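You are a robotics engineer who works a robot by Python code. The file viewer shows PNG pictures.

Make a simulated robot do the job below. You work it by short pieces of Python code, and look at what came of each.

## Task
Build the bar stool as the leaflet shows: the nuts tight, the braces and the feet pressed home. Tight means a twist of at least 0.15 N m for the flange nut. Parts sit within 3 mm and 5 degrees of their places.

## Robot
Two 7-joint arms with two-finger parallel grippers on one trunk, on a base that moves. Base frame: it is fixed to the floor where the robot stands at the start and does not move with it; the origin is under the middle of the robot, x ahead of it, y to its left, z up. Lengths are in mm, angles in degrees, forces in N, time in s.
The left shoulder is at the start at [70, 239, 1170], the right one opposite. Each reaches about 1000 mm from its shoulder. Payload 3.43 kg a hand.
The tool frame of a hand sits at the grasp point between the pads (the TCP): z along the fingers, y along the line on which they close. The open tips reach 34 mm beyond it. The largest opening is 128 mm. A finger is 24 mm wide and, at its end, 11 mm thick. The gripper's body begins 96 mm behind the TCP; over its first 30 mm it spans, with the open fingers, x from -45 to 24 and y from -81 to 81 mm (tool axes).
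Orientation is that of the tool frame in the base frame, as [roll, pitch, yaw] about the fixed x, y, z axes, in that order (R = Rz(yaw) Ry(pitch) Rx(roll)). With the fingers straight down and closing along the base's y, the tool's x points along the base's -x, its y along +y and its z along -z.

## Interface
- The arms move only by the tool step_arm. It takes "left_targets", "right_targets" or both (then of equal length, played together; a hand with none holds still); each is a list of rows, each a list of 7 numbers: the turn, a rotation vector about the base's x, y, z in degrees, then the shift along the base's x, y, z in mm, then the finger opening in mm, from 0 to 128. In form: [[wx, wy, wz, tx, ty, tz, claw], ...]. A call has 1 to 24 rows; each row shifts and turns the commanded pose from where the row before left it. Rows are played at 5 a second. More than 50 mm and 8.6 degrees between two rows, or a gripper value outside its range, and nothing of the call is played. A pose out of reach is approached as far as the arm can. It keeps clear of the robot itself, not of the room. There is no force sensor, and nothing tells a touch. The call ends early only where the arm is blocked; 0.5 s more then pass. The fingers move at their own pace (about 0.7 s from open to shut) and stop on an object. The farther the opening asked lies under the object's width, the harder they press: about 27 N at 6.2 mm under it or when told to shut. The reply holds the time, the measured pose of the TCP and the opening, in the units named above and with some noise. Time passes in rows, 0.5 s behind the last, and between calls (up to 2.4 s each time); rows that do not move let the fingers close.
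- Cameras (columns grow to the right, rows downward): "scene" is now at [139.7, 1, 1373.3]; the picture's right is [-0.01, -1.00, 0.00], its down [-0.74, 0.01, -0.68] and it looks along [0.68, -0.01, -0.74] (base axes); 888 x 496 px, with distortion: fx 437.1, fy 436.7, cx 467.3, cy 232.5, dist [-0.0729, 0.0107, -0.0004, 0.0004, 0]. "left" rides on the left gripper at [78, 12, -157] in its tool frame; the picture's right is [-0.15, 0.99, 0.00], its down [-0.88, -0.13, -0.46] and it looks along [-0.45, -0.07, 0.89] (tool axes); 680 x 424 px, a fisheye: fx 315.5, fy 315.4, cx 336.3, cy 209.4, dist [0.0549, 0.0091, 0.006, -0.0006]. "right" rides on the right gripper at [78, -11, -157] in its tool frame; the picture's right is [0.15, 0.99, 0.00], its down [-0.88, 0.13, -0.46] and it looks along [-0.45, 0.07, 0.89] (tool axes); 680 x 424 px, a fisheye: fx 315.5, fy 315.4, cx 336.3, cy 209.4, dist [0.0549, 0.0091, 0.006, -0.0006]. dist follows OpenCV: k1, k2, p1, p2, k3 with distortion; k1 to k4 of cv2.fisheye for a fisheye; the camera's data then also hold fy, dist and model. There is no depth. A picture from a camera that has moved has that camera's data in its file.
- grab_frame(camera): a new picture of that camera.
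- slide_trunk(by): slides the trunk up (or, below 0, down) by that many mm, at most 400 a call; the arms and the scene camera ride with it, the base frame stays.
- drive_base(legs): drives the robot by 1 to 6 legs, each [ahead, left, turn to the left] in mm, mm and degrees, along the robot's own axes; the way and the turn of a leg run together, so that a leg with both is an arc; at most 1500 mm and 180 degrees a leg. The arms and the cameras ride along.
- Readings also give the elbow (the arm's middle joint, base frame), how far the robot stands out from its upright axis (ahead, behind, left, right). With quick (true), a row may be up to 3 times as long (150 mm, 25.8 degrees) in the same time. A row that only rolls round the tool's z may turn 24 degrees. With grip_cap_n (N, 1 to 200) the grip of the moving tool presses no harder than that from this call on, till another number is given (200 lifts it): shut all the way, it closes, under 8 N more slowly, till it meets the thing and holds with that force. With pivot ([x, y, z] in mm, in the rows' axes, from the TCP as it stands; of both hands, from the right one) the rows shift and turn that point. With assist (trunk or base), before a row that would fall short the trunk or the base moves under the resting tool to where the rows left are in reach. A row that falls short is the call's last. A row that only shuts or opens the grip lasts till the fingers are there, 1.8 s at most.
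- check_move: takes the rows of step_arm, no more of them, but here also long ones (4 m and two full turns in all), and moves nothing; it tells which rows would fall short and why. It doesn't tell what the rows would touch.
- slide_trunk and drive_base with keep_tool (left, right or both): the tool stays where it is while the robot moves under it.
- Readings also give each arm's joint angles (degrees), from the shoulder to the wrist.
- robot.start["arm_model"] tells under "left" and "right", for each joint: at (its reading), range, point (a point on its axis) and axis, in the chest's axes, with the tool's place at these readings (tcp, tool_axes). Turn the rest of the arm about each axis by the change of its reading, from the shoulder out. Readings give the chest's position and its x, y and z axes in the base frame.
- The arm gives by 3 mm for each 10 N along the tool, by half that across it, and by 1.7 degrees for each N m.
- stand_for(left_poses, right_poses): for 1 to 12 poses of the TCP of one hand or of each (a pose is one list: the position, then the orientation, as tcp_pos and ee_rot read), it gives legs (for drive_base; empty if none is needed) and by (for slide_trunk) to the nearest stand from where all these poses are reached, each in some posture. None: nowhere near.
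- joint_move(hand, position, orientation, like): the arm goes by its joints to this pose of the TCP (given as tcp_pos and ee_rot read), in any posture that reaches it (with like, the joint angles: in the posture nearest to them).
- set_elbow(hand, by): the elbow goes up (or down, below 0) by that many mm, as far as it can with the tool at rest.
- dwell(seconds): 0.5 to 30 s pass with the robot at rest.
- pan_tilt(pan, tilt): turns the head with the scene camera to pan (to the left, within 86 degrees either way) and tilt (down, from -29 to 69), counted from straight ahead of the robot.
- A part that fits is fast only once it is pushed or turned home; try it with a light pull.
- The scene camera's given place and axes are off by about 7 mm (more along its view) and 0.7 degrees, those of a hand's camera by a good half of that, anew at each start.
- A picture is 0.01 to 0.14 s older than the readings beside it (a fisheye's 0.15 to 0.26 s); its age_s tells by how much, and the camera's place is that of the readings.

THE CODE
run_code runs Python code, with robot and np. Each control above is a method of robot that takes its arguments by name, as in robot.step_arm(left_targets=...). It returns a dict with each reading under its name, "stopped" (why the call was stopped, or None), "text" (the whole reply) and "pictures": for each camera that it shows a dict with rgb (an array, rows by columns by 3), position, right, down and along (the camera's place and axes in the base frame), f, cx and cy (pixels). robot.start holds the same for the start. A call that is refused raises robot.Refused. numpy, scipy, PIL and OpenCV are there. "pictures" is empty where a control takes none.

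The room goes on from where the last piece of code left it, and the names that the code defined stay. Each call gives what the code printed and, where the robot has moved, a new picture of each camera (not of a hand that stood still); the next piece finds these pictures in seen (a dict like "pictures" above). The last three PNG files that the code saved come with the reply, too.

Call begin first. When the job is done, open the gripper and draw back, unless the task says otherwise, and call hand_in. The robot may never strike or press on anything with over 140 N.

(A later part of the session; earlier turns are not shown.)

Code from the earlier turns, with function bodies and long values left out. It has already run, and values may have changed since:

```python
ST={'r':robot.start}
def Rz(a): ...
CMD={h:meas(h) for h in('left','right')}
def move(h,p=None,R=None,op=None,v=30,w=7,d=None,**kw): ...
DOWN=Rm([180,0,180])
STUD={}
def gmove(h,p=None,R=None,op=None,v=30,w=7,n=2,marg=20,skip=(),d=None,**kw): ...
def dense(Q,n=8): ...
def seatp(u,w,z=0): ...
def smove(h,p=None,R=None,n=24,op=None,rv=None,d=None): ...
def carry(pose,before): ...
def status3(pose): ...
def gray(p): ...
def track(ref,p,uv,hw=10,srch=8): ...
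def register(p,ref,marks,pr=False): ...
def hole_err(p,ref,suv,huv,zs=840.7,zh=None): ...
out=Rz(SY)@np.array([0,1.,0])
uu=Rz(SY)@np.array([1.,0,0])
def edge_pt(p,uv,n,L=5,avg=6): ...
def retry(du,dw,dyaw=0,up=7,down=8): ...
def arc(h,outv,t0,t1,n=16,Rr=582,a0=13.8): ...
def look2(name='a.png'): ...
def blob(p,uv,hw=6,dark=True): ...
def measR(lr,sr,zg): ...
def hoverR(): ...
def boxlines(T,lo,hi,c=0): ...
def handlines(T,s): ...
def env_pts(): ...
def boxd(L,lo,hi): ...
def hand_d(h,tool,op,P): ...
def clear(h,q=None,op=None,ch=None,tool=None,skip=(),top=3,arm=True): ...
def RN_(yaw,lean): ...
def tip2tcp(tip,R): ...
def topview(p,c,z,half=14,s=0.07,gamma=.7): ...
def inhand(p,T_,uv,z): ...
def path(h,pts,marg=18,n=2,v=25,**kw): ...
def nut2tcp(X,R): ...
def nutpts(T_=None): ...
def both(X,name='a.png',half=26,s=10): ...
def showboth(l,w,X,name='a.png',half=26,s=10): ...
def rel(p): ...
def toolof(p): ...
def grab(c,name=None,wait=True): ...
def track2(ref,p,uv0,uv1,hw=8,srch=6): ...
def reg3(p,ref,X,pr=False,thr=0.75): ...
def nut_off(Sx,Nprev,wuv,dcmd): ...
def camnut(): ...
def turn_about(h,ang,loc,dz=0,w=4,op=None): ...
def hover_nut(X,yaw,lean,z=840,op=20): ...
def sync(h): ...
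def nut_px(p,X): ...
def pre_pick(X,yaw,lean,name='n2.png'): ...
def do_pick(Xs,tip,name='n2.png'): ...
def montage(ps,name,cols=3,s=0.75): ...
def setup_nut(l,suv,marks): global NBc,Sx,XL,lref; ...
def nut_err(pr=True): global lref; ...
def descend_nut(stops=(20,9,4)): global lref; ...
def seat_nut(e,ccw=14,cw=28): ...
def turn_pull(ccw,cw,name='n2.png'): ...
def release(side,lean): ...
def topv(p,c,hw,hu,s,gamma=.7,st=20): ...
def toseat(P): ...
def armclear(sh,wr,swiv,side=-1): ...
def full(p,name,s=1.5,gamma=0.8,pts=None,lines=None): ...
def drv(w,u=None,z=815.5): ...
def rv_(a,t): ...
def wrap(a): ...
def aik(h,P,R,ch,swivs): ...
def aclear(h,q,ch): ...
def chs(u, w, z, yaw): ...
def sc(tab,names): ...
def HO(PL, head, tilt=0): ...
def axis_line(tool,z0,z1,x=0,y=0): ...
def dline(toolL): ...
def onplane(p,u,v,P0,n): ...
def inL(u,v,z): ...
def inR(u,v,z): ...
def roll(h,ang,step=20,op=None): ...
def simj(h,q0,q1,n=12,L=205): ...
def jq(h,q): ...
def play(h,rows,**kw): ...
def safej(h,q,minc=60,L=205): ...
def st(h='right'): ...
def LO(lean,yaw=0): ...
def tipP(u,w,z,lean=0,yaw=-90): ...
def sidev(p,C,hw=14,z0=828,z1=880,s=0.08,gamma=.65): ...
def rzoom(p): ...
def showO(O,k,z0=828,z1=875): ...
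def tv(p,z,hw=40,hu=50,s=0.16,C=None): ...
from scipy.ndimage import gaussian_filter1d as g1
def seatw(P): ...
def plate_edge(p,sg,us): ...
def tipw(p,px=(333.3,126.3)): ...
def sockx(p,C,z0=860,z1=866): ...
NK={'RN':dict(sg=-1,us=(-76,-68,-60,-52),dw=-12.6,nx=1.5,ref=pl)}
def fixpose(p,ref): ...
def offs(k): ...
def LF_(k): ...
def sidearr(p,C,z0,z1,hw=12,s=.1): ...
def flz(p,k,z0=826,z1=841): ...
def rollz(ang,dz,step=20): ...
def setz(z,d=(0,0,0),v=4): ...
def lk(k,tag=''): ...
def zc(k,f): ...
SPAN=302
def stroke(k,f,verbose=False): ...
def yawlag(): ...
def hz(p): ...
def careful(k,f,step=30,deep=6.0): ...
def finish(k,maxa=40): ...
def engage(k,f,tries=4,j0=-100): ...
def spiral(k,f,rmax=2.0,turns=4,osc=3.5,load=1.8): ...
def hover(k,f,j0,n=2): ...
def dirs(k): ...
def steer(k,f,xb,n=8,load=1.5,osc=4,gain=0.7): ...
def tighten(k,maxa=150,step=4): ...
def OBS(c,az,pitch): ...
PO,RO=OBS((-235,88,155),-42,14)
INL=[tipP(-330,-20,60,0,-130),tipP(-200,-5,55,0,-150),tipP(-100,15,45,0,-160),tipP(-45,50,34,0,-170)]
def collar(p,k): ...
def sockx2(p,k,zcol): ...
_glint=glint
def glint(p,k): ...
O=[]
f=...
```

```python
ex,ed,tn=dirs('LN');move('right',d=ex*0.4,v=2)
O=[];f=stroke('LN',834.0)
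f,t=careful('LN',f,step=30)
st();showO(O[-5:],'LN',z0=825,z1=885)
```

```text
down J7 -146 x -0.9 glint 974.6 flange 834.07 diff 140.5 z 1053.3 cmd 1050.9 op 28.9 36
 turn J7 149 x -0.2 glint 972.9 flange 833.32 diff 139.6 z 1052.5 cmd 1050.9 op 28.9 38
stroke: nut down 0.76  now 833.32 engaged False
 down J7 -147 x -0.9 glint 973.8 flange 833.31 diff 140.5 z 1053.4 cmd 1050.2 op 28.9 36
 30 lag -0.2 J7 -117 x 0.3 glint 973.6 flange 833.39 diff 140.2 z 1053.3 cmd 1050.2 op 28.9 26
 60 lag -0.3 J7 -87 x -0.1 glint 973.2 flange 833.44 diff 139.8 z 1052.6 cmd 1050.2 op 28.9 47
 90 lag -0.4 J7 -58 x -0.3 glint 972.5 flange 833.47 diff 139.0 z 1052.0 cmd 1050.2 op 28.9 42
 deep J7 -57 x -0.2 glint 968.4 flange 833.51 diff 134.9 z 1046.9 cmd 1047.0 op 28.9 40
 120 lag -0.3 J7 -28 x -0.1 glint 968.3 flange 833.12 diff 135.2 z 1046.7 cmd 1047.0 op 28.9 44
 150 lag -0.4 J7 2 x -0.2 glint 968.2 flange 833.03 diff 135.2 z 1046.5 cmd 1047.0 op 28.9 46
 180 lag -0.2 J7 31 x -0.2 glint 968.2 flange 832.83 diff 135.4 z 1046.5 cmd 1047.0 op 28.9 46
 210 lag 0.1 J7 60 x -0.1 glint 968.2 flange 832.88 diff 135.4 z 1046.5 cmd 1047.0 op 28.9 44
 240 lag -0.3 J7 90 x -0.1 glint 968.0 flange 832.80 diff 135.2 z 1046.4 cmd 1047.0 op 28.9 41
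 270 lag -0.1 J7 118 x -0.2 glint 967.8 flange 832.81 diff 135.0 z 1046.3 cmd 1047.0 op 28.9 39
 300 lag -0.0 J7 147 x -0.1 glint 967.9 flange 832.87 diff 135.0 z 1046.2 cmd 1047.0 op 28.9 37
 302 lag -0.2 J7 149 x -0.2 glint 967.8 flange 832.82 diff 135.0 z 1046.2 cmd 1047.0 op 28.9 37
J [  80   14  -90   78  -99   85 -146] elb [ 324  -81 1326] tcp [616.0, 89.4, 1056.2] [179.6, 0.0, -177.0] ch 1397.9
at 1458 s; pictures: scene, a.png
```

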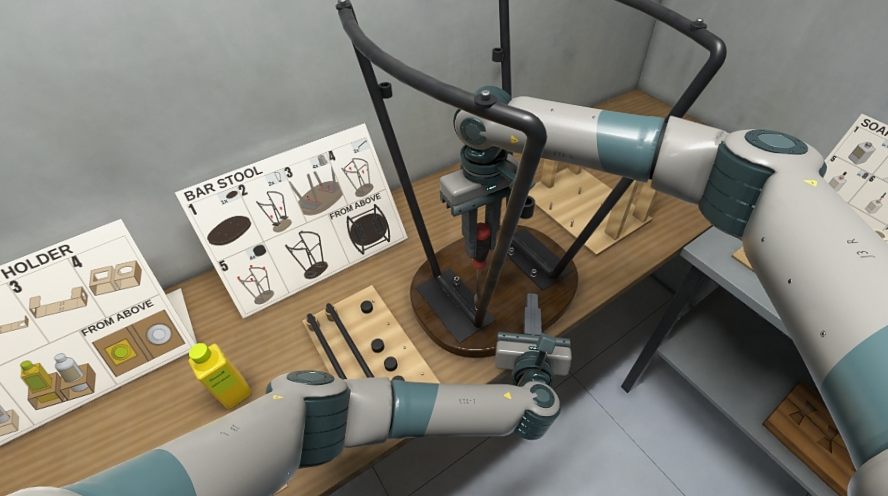

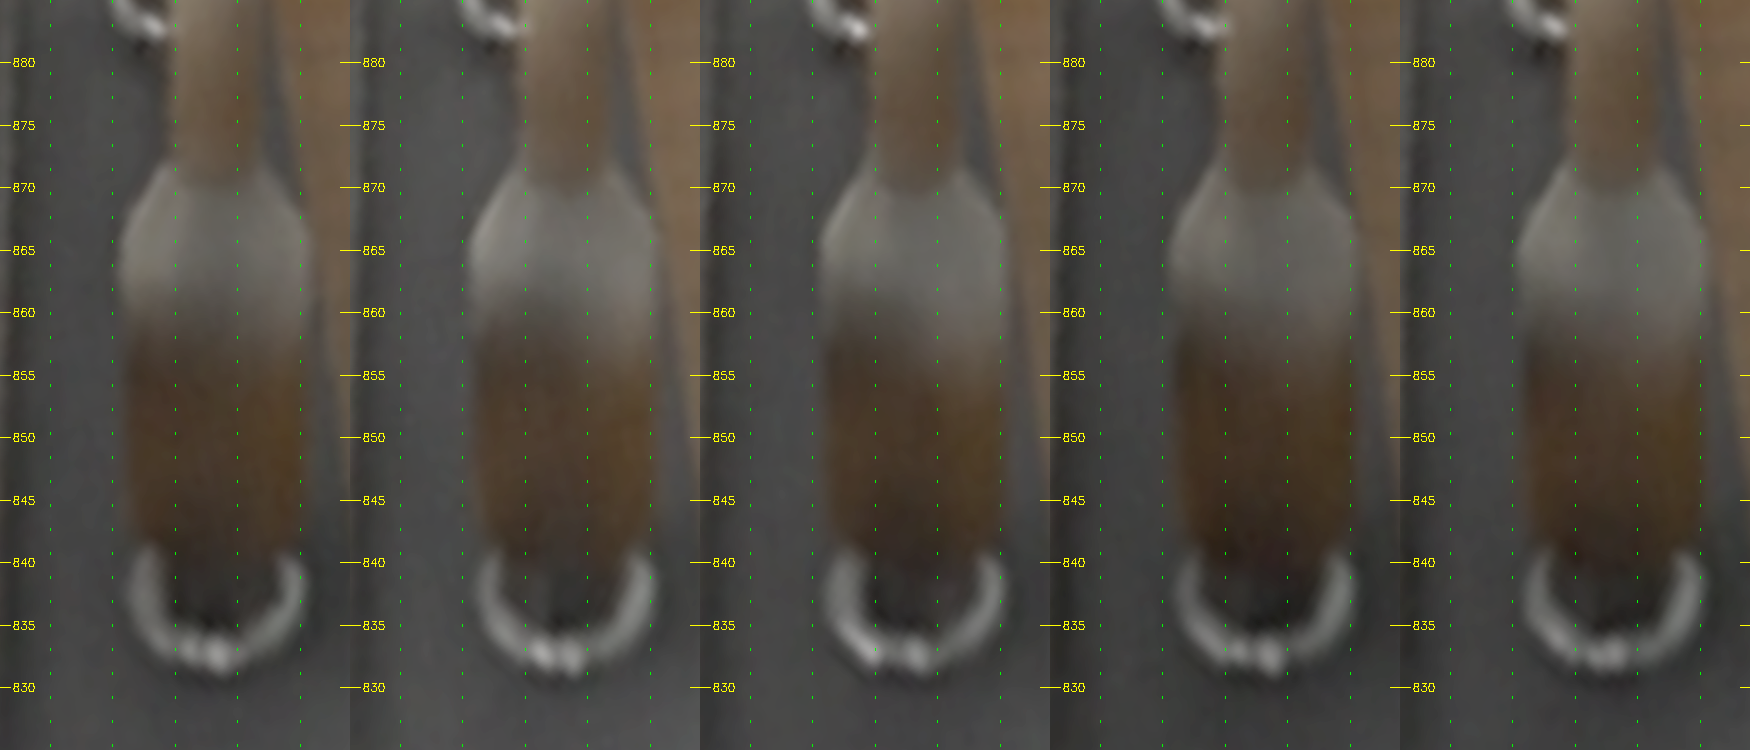

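```python
def usweep(k,f,xb,seq=(0,1,-1,2,-2),load=1.6,osc=4):
    """rest lightly on the nut; steer sideways by the picture, try places along the view"""
    ex,ed,tn=dirs(k);setz(zc(k,f)-load,v=3);dc=NK[k]['dc'];cur=0
    for s in list(seq)+[None]:
        for rep in range(2):
            g,f1=lk(k,' s%s'%cur);x=g[0]-NK[k]['nx']-xb
            if g[1]-f-dc<-0.7:
                setz(zc(k,f)-load-2,v=3);g,f1=lk(k,' deeper')
                if g[1]-f-dc<-2.3:
                    setz(zc(k,f)-6.5,v=3);lk(k,' deep');return True
                setz(zc(k,f)-load,v=3)
            if s is None: break
            d=-0.6*np.clip(x,-1.5,1.5)*ex+ed*(s-cur);cur=s
            z=CMD['right'][1][:,2];A=np.array([0,1,1,0,-1,-1,0,1,1,0,-1,-1,0])*osc;rows=[]
            for j in range(1,len(A)): rows.append(list(z*(A[j]-A[j-1]))+list(d/8 if j<=8 else d*0)+[0])
            play('right',rows)
    setz(zc(k,f)+4,d=-ed*cur);return False
def tighten(k,base,step=10,thr=1.0):
    O.clear();op0=ST['r']['right_opening'];t=0;n=0;Ls=[]
    while ST['r']['right_joint angles'][6]<150-step/2:
        roll('right',step,step=step);t+=step;L=yawlag()-base;Ls.append(round(L,1))
        if ST['r']['stopped']: return False
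        if len(Ls)%4==0: lk(k,'+%d'%t)
        n=n+1 if L>thr else 0
        if L>thr-0.3: step=min(step,6)
        if ST['r']['right_opening']>op0+0.25 or n>=2: break
    else:
        print('lags',[float(v) for v in Ls],'END OF STROKE');return False
    lk(k,'+%d'%t);print('lags',[float(v) for v in Ls]);roll('right',-5,step=3);lk(k,'unload lag %.1f'%(yawlag()-base));return True
O=[];ok=usweep('LN',832.8,-0.15)
if ok:
    ok=tighten('LN',-0.3);print(ok)
st();showO(O[-5:],'LN',z0=825,z1=885)
```

```text
s0 J7 -146 x -0.7 glint 973.4 flange 832.84 diff 140.5 z 1052.7 cmd 1050.7 op 28.9 37
 s0 J7 -147 x -1.5 glint 973.3 flange 832.82 diff 140.4 z 1052.8 cmd 1050.7 op 28.9 39
 s0 J7 -147 x -0.9 glint 973.1 flange 832.68 diff 140.4 z 1051.8 cmd 1050.7 op 28.9 37
 s1 J7 -147 x 0.1 glint 972.7 flange 832.84 diff 139.8 z 1052.5 cmd 1050.7 op 28.9 36
 deeper J7 -147 x -0.2 glint 969.8 flange 832.83 diff 137.0 z 1048.7 cmd 1048.7 op 28.9 38
 deep J7 -147 x -0.2 glint 966.4 flange 832.81 diff 133.6 z 1045.3 cmd 1045.8 op 28.9 38
+40 J7 -107 x -0.3 glint 966.6 flange 832.76 diff 133.9 z 1045.6 cmd 1045.8 op 28.9 22
+80 J7 -67 x -0.2 glint 966.3 flange 832.43 diff 133.9 z 1046.0 cmd 1045.8 op 28.9 43
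+120 J7 -28 x -0.3 glint 966.4 flange 832.42 diff 134.0 z 1046.0 cmd 1045.8 op 28.9 44
+160 J7 11 x -0.1 glint 966.3 flange 832.23 diff 134.1 z 1046.1 cmd 1045.8 op 28.9 48
+200 J7 50 x -0.0 glint 966.2 flange 832.26 diff 133.9 z 1044.9 cmd 1045.8 op 28.9 44
+224 J7 73 x -0.2 glint 966.1 flange 832.25 diff 133.8 z 1045.0 cmd 1045.8 op 28.9 42
+242 J7 91 x -0.2 glint 966.1 flange 832.33 diff 133.7 z 1044.9 cmd 1045.8 op 28.9 41
lags [-0.0, 0.2, -0.1, -0.1, 0.1, 0.0, 0.2, 0.1, 0.0, 0.3, 0.1, -0.0, 0.2, 0.1, 0.4, 0.6, 0.5, 0.6, 0.6, 0.9, 0.8, 0.9, 0.9, 1.0, 0.8, 1.1, 1.1]
unload lag 0.2 J7 86 x 0.0 glint 967.5 flange 832.59 diff 134.9 z 1046.9 cmd 1045.8 op 28.9 42
True
J [  70   13  -74   76 -112   96   86] elb [ 314  -66 1260] tcp [616.1, 89.1, 1046.9] [179.9, 0.1, -53.8] ch 1399.7
at 1495 s; pictures: scene, right, a.png
```

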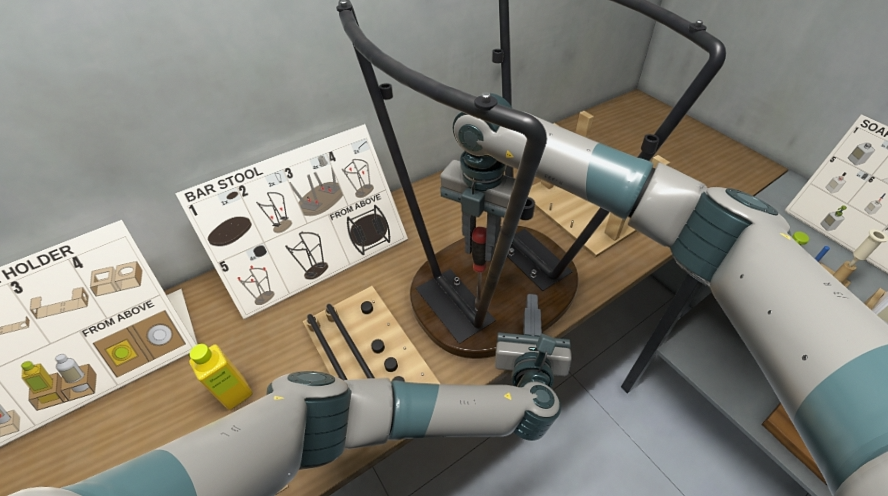

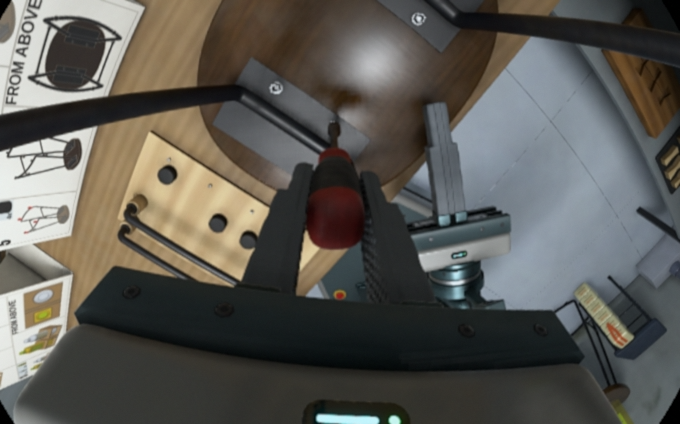

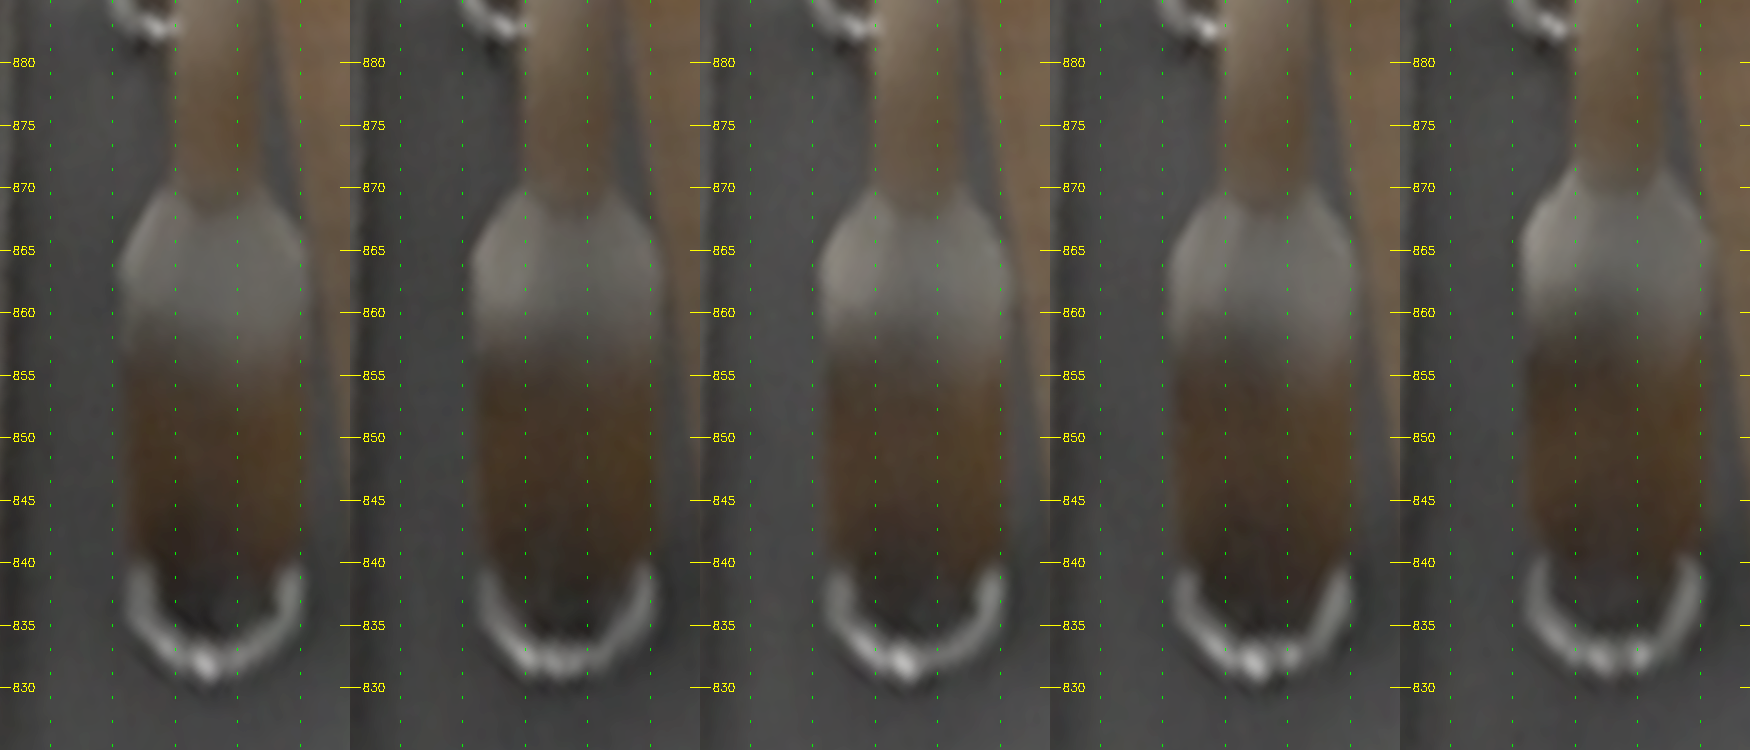

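```python
CLN=CMD['right'][0].copy()
setz(1066,v=4);roll('right',-60);gmove('right',d=uu*79.4,v=12,marg=20,skip=('held',));st();print(clear('right',skip=('held',)))
setz(1061);O=[(LF_('LF'),grab('right'))]
roll('right',-90);st();print(clear('right',skip=('held',)));O.append((LF_('LF'),grab('right')))
roll('right',-147-ST['r']['right_joint angles'][6]);st();print(clear('right',skip=('held',)));O.append((LF_('LF'),grab('right')))
showO(O,'LF',z0=825,z1=905);print([(glint(a,'LF'),flz(a,'LF')) for a,b in O])
```

```text
J [  77    2  -78   53 -107   91   17] elb [ 367    1 1310] tcp [695.6, 100.8, 1065.8] [179.7, 0.0, 6.2] ch 1397.3
[(26, ('cam', 'frame1')), (41, ('elbow', 'frame1')), (48, ('fore', 'frame1'))]
J [  79    2  -85   53 -102   87  -72] elb [ 369   -3 1321] tcp [693.0, 100.8, 1061.3] [179.8, -0.1, 96.3] ch 1397.3
[(48, ('body', 'frame1')), (48, ('elbow', 'frame1')), (53, ('fore', 'frame1'))]
J [  81    2  -88   53  -98   86 -147] elb [ 370   -1 1328] tcp [694.8, 100.5, 1062.6] [179.7, 0.1, 170.7] ch 1397.3
[(53, ('elbow', 'frame1')), (55, ('finger', 'frame1')), (58, ('body', 'frame1'))]
[((4.935884490269537, 983.0833774576597), 838.7049828700523), ((4.239976297874682, 982.584091740023), 838.6976843063641), ((4.167186292284115, 983.1782046384116), 838.6479543168944)]
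at 1508 s; pictures: scene, right, a.png, b.png
```

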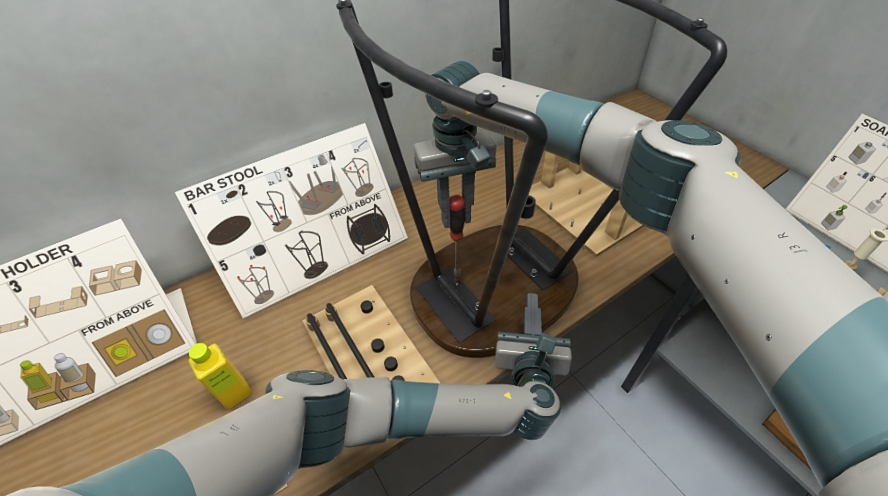

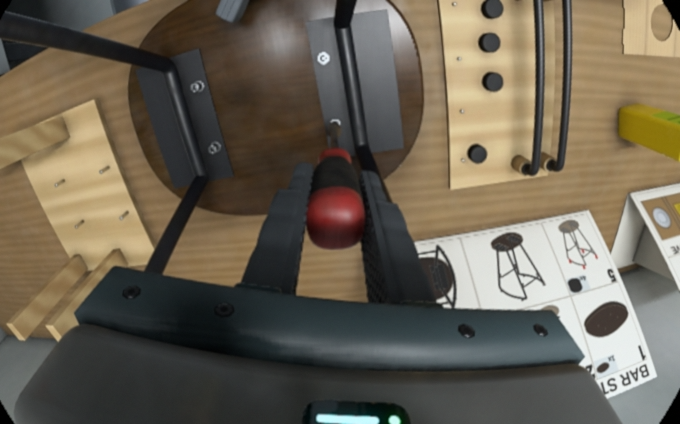

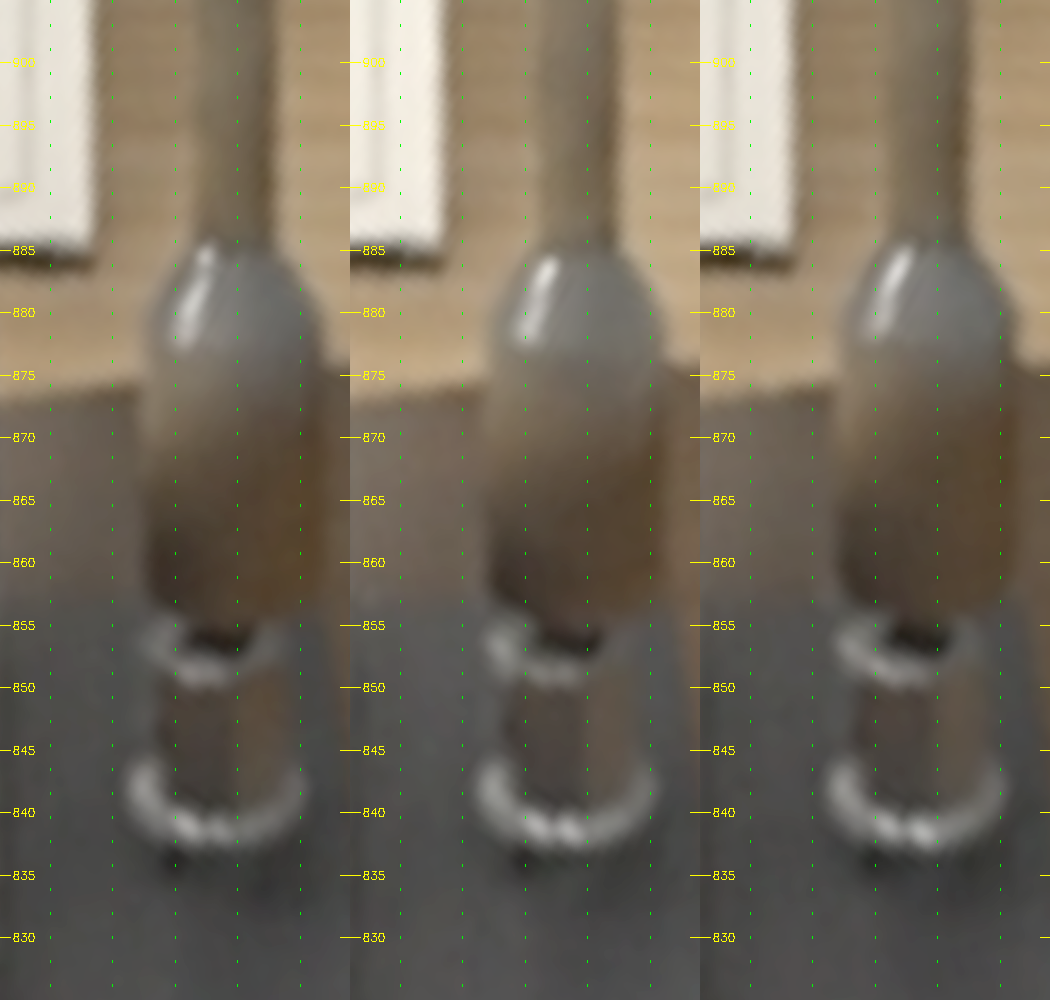

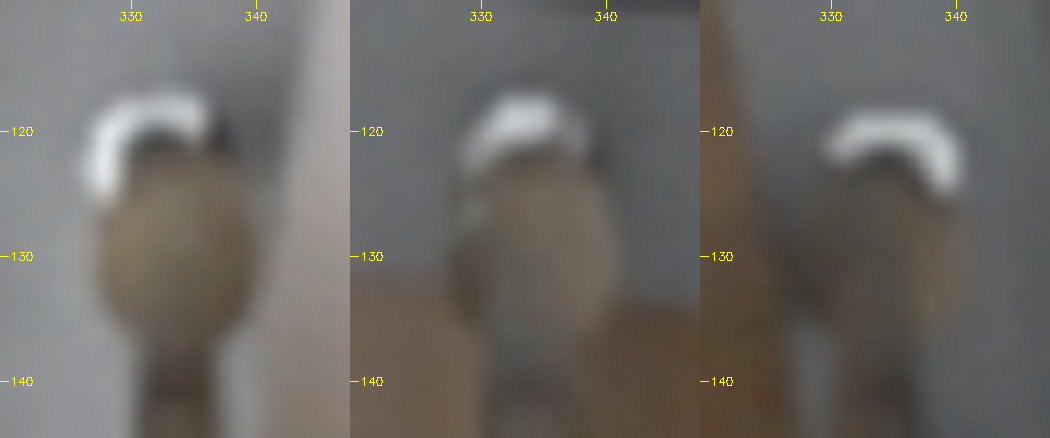

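```python
def shaftx(p,k):
    im,x,z=sidearr(p,STUD[k],888,900,hw=14);f=im.mean((0,2));g=g1(f,4,order=1)
    m=np.abs(x-NK[k]['nx']-3.3)<3.5;i=np.argmax(g*m);w=np.clip(g-.4*g[i],0,None)*(np.abs(np.arange(len(g))-i)<15);return float((w*x).sum()/w.sum())-3.35
print([round(shaftx(a,'LF'),2) for a,b in O])
def glint(p,k):
    if k[0]=='R': return _glint(p,k)
    c=collar(p,k);return (sockx2(p,k,c) if k=='LN' else shaftx(p,k)),c
NK['LF'].update(zc=1056.9,fc=838.7,dc=139.8)
ex,ed,tn=dirs('LF');move('right',d=-ex*1.0,v=2)
O=[];f=838.7
for i in range(5):
    f1=stroke('LF',f)
    if f1 is None or f-f1<0.25: break
    f=f1
lk('LF');st();showO(O[-5:],'LF',z0=825,z1=885)
```

```text
[4.83, 4.27, 4.31]
 down J7 -147 x 0.1 glint 977.4 flange 838.74 diff 138.7 z 1055.0 cmd 1054.3 op 28.9 48
 turn J7 151 x 0.0 glint 976.4 flange 838.08 diff 138.3 z 1054.8 cmd 1054.3 op 28.9 27
stroke: nut down 0.66  now 838.08 engaged True
 down J7 -148 x -0.2 glint 977.1 flange 838.01 diff 139.1 z 1056.5 cmd 1053.7 op 28.9 50
 turn J7 151 x 0.3 glint 975.1 flange 836.93 diff 138.2 z 1052.8 cmd 1053.7 op 28.9 25
stroke: nut down 1.09  now 836.93 engaged True
 down J7 -147 x -0.8 glint 976.5 flange 837.28 diff 139.2 z 1055.0 cmd 1052.5 op 28.9 48
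 turn J7 151 x 0.2 glint 973.8 flange 836.46 diff 137.3 z 1052.0 cmd 1052.5 op 28.9 27
stroke: nut down 0.82  now 836.46 engaged True
 down J7 -148 x -0.1 glint 975.7 flange 836.32 diff 139.4 z 1054.7 cmd 1052.1 op 28.9 46
 turn J7 152 x 0.3 glint 973.9 flange 835.69 diff 138.2 z 1052.4 cmd 1052.1 op 28.9 27
stroke: nut down 0.63  now 835.69 engaged True
 down J7 -147 x 0.1 glint 973.9 flange 835.67 diff 138.2 z 1052.1 cmd 1051.3 op 28.9 47
 turn J7 151 x 0.2 glint 973.3 flange 834.97 diff 138.4 z 1051.8 cmd 1051.3 op 28.9 27
stroke: nut down 0.71  now 834.97 engaged True
 J7 -147 x -0.5 glint 977.9 flange 834.94 diff 143.0 z 1057.1 cmd 1057.2 op 28.9 50
J [  80    2  -88   53  -99   85 -147] elb [ 367   -3 1329] tcp [694.0, 102.1, 1057.1] [179.7, 0.2, 171.0] ch 1399.5
at 1560 s; pictures: scene, right, a.png
```

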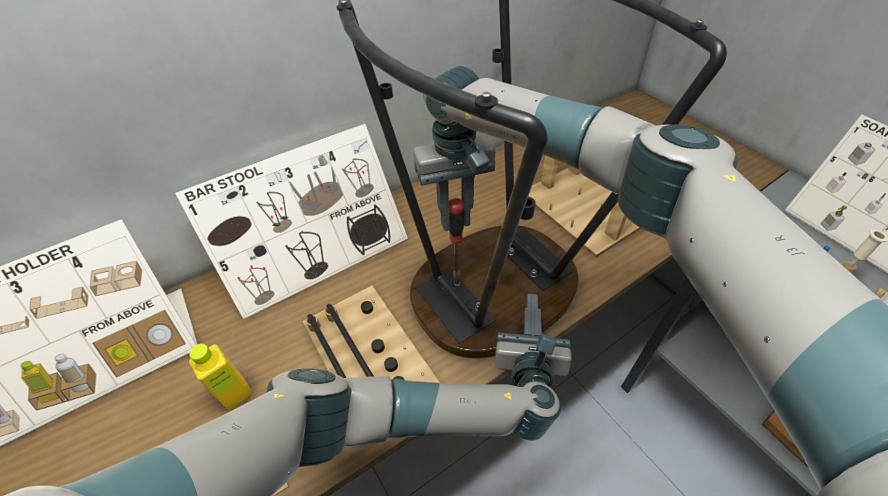

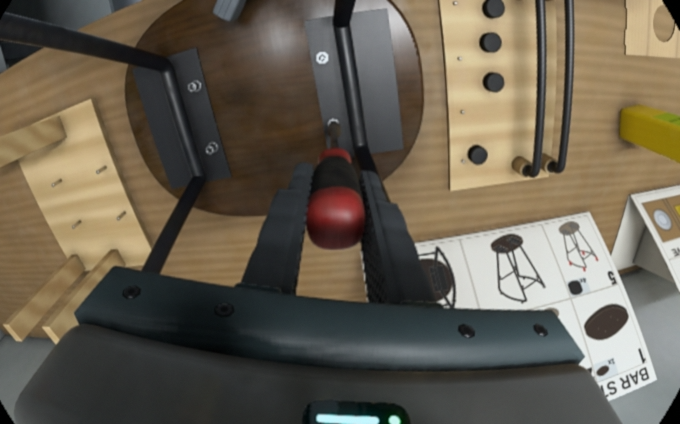

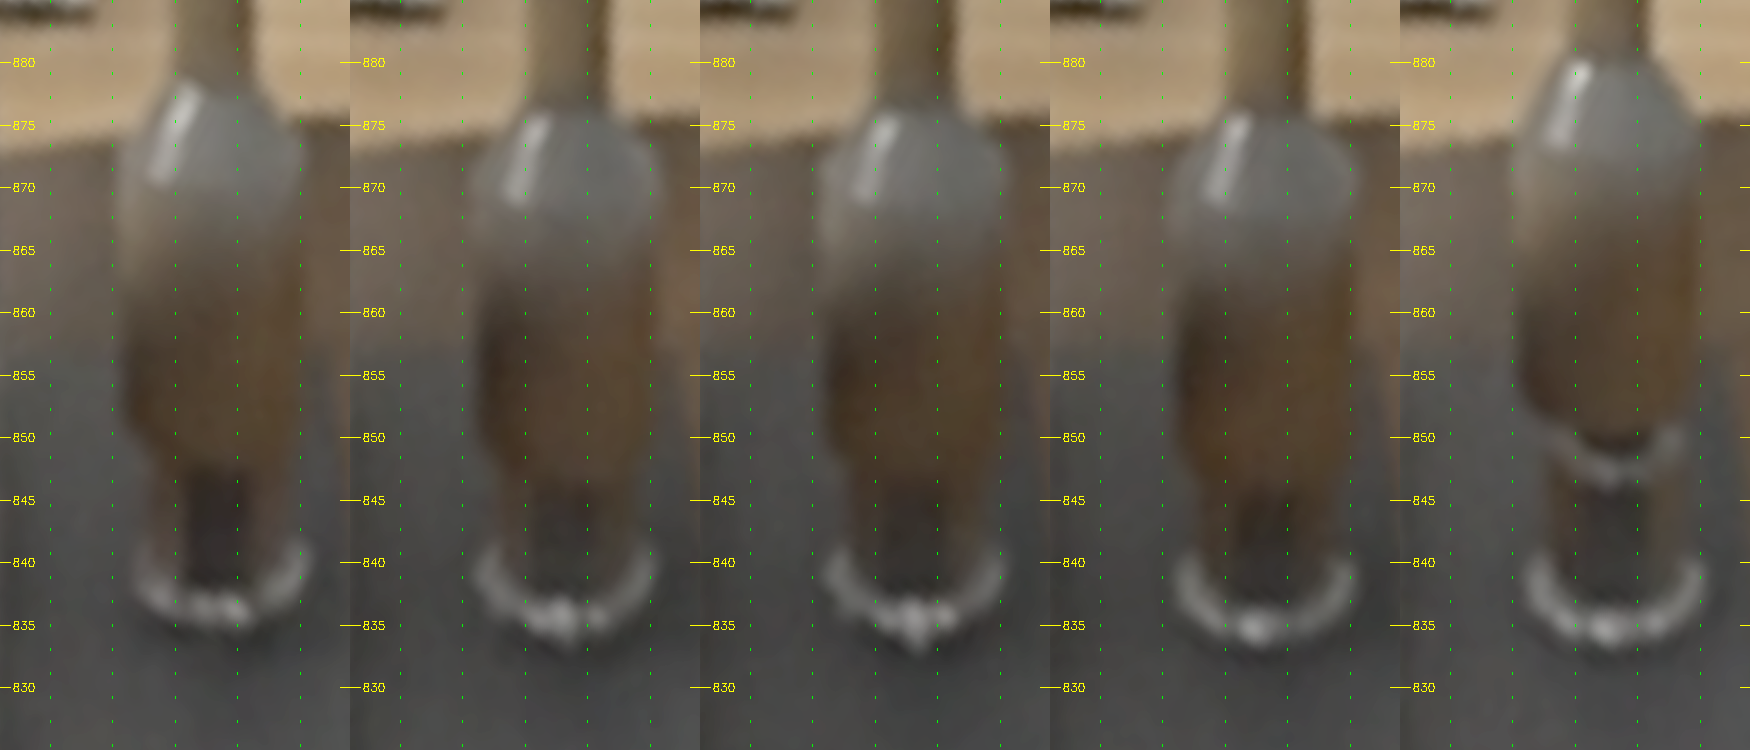

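```python
NK['LF'].update(zc=1056.5,dc=139.3)
f=834.95;done=False
for it in range(3):
    O=[]
    if not usweep('LF',f,0.15): print('not engaged');break
    y0=CMD['right'][1].copy();j0=ST['r']['right_joint angles'][6]
    done=tighten('LF',-0.3,step=15)
    if done or ST['r']['stopped']: break
    f=flz(LF_('LF'),'LF');roll('right',-2);setz(zc('LF',f)+4);roll('right',-300)
print(done);st();showO(O[-5:],'LF',z0=825,z1=885)
```

```text
s0 J7 -147 x -0.1 glint 972.5 flange 835.06 diff 137.5 z 1051.4 cmd 1051.2 op 28.9 48
 deeper J7 -148 x 0.1 glint 969.8 flange 835.02 diff 134.8 z 1049.0 cmd 1049.2 op 28.9 46
 deep J7 -147 x 0.1 glint 967.1 flange 834.78 diff 132.4 z 1046.9 cmd 1046.2 op 28.9 47
+60 J7 -87 x -0.1 glint 967.3 flange 834.54 diff 132.7 z 1046.7 cmd 1046.2 op 28.9 41
+120 J7 -28 x 0.2 glint 967.6 flange 834.57 diff 133.0 z 1047.5 cmd 1046.2 op 28.9 36
+180 J7 31 x 0.1 glint 967.7 flange 834.44 diff 133.2 z 1045.9 cmd 1046.2 op 28.9 35
+240 J7 90 x 0.1 glint 967.3 flange 834.21 diff 133.0 z 1045.6 cmd 1046.2 op 28.9 28
+300 J7 149 x 0.1 glint 969.2 flange 833.85 diff 135.3 z 1046.7 cmd 1046.2 op 28.9 23
lags [0.2, -0.3, -0.1, -0.2, 0.2, -0.0, -0.1, -0.1, -0.1, -0.0, 0.2, 0.1, -0.0, 0.2, 0.1, -0.2, 0.1, -0.1, 0.0, -0.1] END OF STROKE
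 s0 J7 -150 x -1.0 glint 973.4 flange 833.93 diff 139.4 z 1053.0 cmd 1050.0 op 28.9 46
 s0 J7 -150 x -0.7 glint 973.2 flange 833.90 diff 139.3 z 1051.9 cmd 1050.0 op 28.9 48
 s0 J7 -150 x 0.7 glint 971.6 flange 833.95 diff 137.7 z 1051.5 cmd 1050.0 op 28.9 50
 deeper J7 -150 x 0.5 glint 970.3 flange 833.94 diff 136.4 z 1049.9 cmd 1048.0 op 28.9 48
 deep J7 -150 x 0.6 glint 967.8 flange 833.96 diff 133.8 z 1047.1 cmd 1045.1 op 28.9 48
+60 J7 -90 x 0.7 glint 967.0 flange 833.77 diff 133.3 z 1047.0 cmd 1045.1 op 28.9 45
+120 J7 -30 x 0.5 glint 966.9 flange 833.84 diff 133.1 z 1045.7 cmd 1045.1 op 28.9 38
+180 J7 29 x 0.7 glint 966.8 flange 833.82 diff 132.9 z 1044.9 cmd 1045.1 op 28.9 36
+222 J7 70 x 1.0 glint 966.6 flange 833.53 diff 133.0 z 1045.1 cmd 1045.1 op 28.9 35
+246 J7 94 x 0.9 glint 966.5 flange 833.76 diff 132.7 z 1045.2 cmd 1045.1 op 28.9 32
+258 J7 106 x 0.7 glint 966.4 flange 833.80 diff 132.6 z 1045.2 cmd 1045.1 op 28.9 31
lags [-0.1, 0.1, -0.1, -0.0, -0.1, 0.1, 0.1, -0.0, 0.3, 0.3, 0.3, 0.4, 0.6, 0.8, 0.9, 1.0, 1.1, 0.9, 1.1, 1.0, 1.1, 1.1]
unload lag -0.2 J7 101 x 1.0 glint 966.7 flange 833.65 diff 133.1 z 1045.7 cmd 1045.1 op 28.9 33
True
J [  74    1  -74   52 -112   92  101] elb [ 367    9 1284] tcp [693.7, 99.2, 1045.7] [179.9, 0.6, -80.2] ch 1394.3
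at 1618 s; pictures: scene, right, a.png
```

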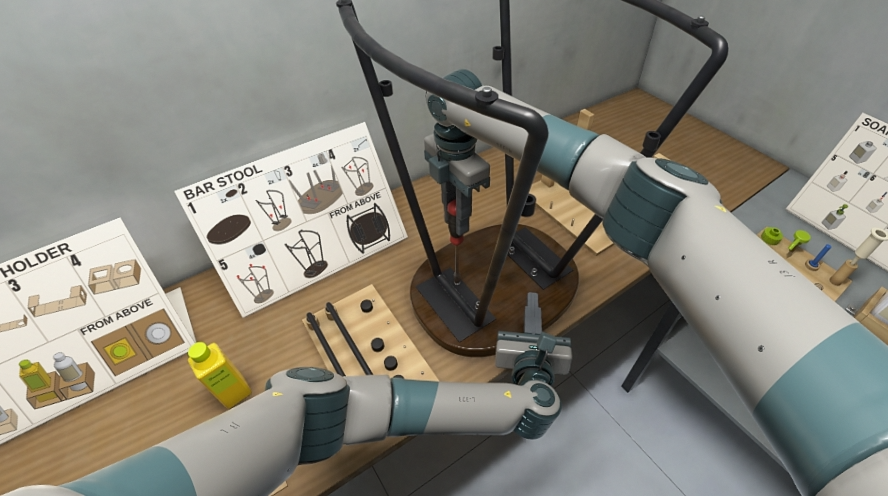

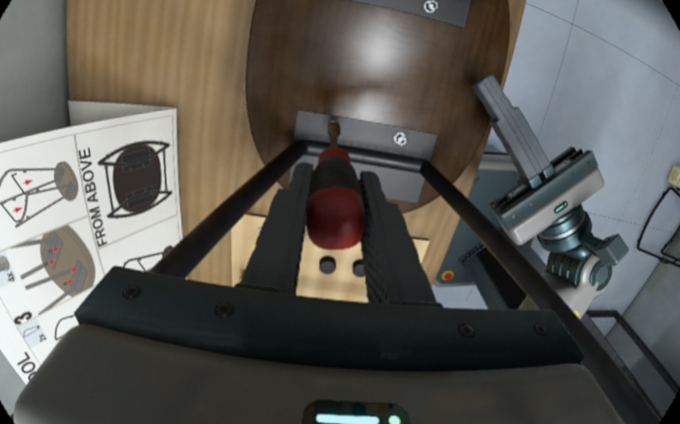

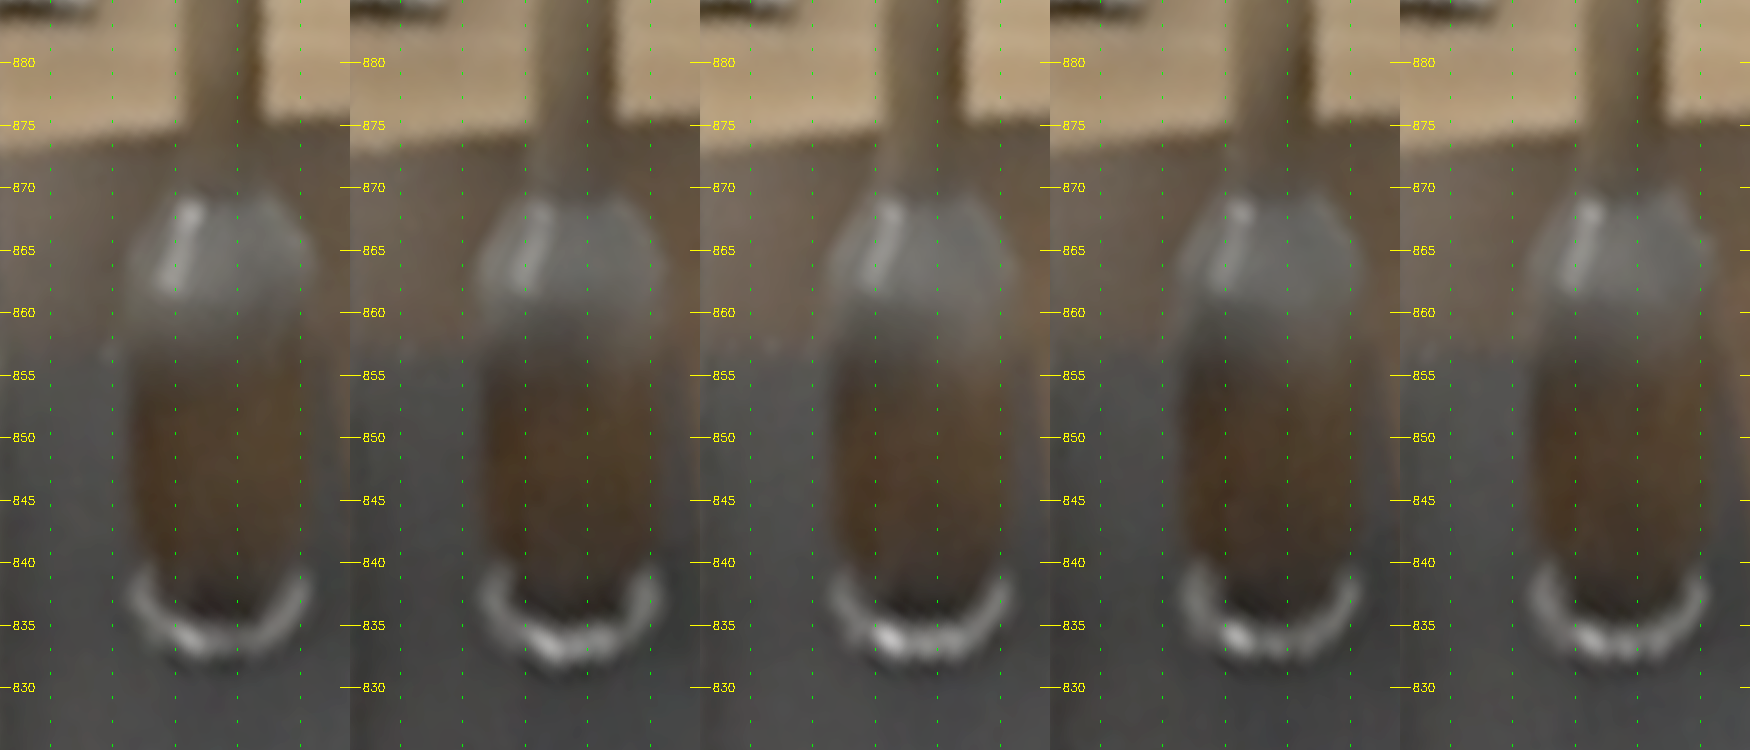

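```python
setz(1062,v=4);O=[];lk('LF','up');roll('right',-100)
gmove('right',np.r_[CLN[:2],1060],v=12,marg=18,skip=('held',))
yaw=ST['r']['right_ee_rot'][2];print(yaw,ST['r']['right_joint angles'][6])
tgt=-53.8+240-360   # same hexagon angle as when it was left
roll('right',-wrap(tgt-yaw+0.0) if wrap(tgt-yaw)>0 else -(wrap(tgt-yaw)+360));st()
if usweep('LN',832.35,-0.15):
    ok=tighten('LN',-0.3,step=4);print(ok)
st();showO(O[-5:],'LN',z0=825,z1=885)
```

```text
up J7 102 x 2.0 glint 983.4 flange 833.74 diff 149.7 z 1061.8 cmd 1062.0 op 28.9 36
19.7 14.8
J [  81   14  -90   78  -98   85 -150] elb [ 321  -81 1329] tcp [615.1, 88.3, 1060.8] [179.5, 0.0, -173.8] ch 1400.0
 s0 J7 -150 x -0.4 glint 971.9 flange 832.27 diff 139.7 z 1050.4 cmd 1050.3 op 28.9 40
 deeper J7 -150 x -0.5 glint 970.1 flange 832.28 diff 137.8 z 1048.4 cmd 1048.2 op 28.9 41
 deep J7 -150 x -0.3 glint 967.6 flange 832.24 diff 135.3 z 1046.0 cmd 1045.4 op 28.9 41
+16 J7 -134 x -0.1 glint 967.1 flange 832.24 diff 134.9 z 1046.4 cmd 1045.4 op 28.9 26
+32 J7 -119 x 0.2 glint 967.0 flange 832.21 diff 134.8 z 1046.0 cmd 1045.4 op 28.9 25
+48 J7 -104 x 0.2 glint 967.0 flange 832.19 diff 134.8 z 1046.0 cmd 1045.4 op 28.9 24
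+52 J7 -99 x 0.1 glint 966.8 flange 832.15 diff 134.6 z 1046.0 cmd 1045.4 op 28.8 28
lags [0.2, 0.8, 0.5, 0.8, 0.9, 0.9, 1.1, 0.9, 1.0, 1.1, 0.9, 1.3, 1.1]
unload lag -0.5 J7 -104 x 0.0 glint 965.9 flange 832.26 diff 133.6 z 1044.9 cmd 1045.4 op 28.8 24
True
J [  78   14  -88   77 -101   86 -104] elb [ 320  -82 1308] tcp [615.5, 86.7, 1044.9] [179.6, -0.3, 139.3] ch 1398.3
at 1645 s; pictures: scene, right, a.png
```

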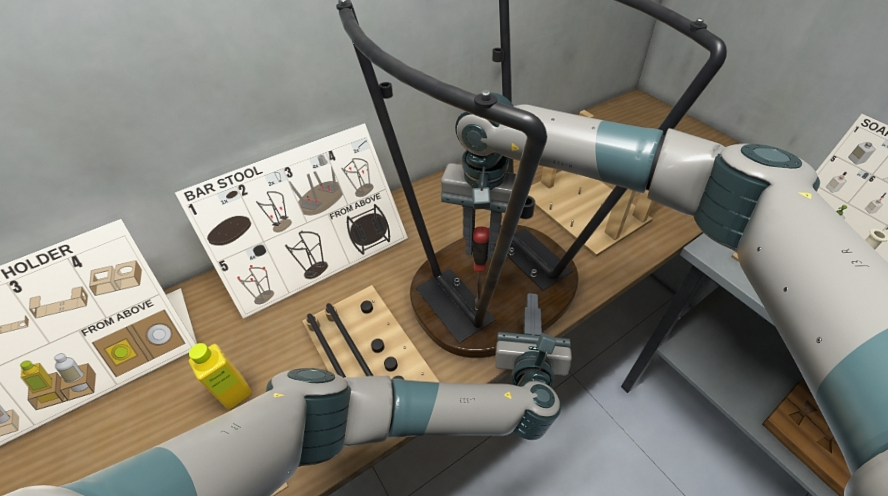

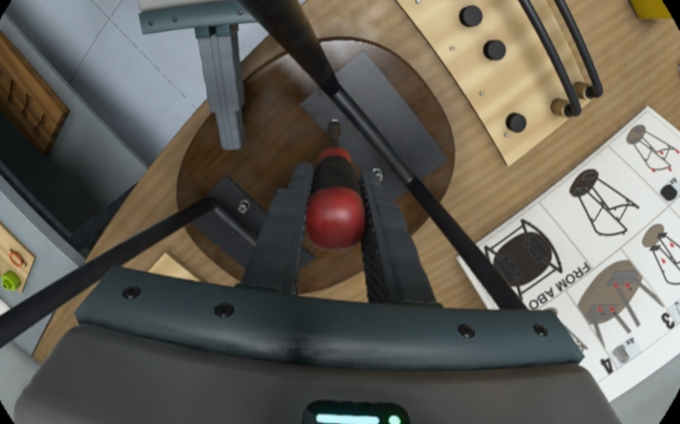

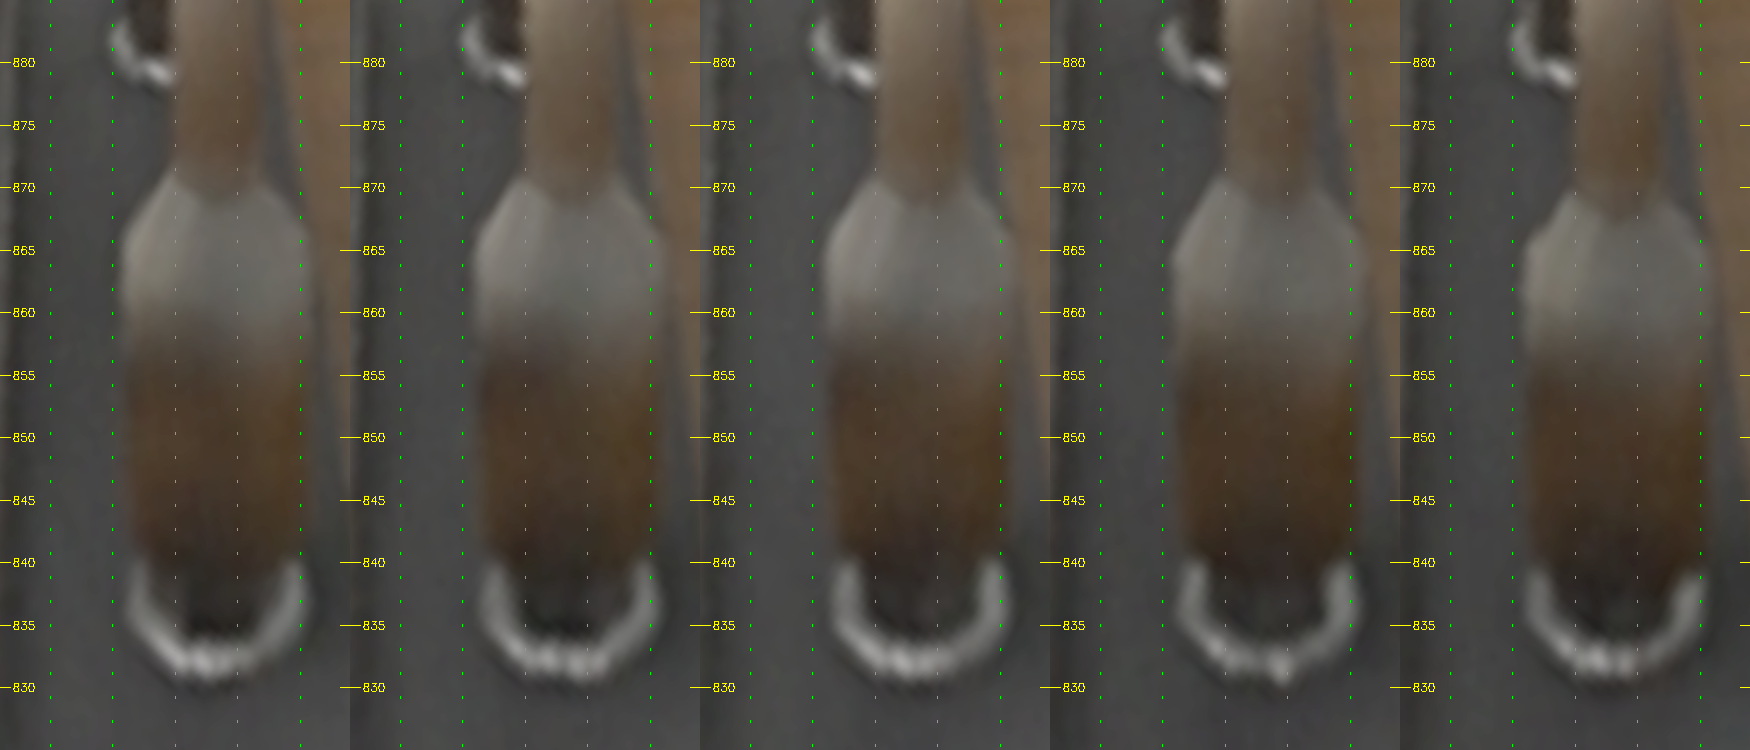

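```python
setz(1064,v=4);O=[];lk('LN','up');NUTPIC=LF_('LN')
montage([sidev(NUTPIC,STUD[k],z0=825,z1=865) for k in ('LN','LF','RN','RF')],'a.png',4,1)
roll('right',15-ST['r']['right_joint angles'][6])
ok=path('left',[(seatp(-215,70,90),RO),(seatp(-240,135,150),RO)],marg=22,v=20);st('left')
if ok: ok=path('right',INL[::-1]+[(np.array([240,-55,1105.]),Rz(71+180)@DOWN)],marg=18,skip=('held',));st()
```

```text
up J7 -103 x 0.5 glint 984.7 flange 832.22 diff 152.5 z 1063.2 cmd 1064.0 op 28.8 27
[-217.   70.   91.] elb [-178.  485.  217.] [(95, ('finger', 'frame1')), (130, ('body', 'frame1'))]
[-240.  136.  151.] elb [-161.  518.  216.] [(84, ('finger', 'frame1')), (159, ('elbow', 'braces'))]
J [  36    8 -101  109  -43 -100  -91] elb [ 431  509 1047] tcp [408.5, 119.9, 981.4] [178.9, -76.0, -32.9] ch 1397.5
[-45.  49. 238.] elb [-371.  -58.  470.] [(45, ('held', 'frame1')), (46, ('elbow', 'frame2'))]
[-98.  16. 252.] elb [-421.  -99.  471.] [(46, ('fore', 'frame2')), (50, ('body', 'frame1'))]
[-200.   -2.  263.] elb [-506. -144.  474.] [(38, ('body', 'frame2')), (51, ('body', 'frame1'))]
[-330.  -21.  267.] elb [-631. -168.  490.] [(96, ('cam', 'frame1')), (102, ('body', 'frame2'))]
[-435.  -10.  277.] elb [-735. -165.  513.] [(194, ('cam', 'frame1')), (198, ('wrist', 'frame2'))]
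J [ 71  69 -78 139 -99  91 -29] elb [ -38 -250 1343] tcp [236.5, -52.9, 1107.1] [179.9, -0.1, 70.6] ch 1397.1
at 1666 s; pictures: scene, right, left, a.png
```

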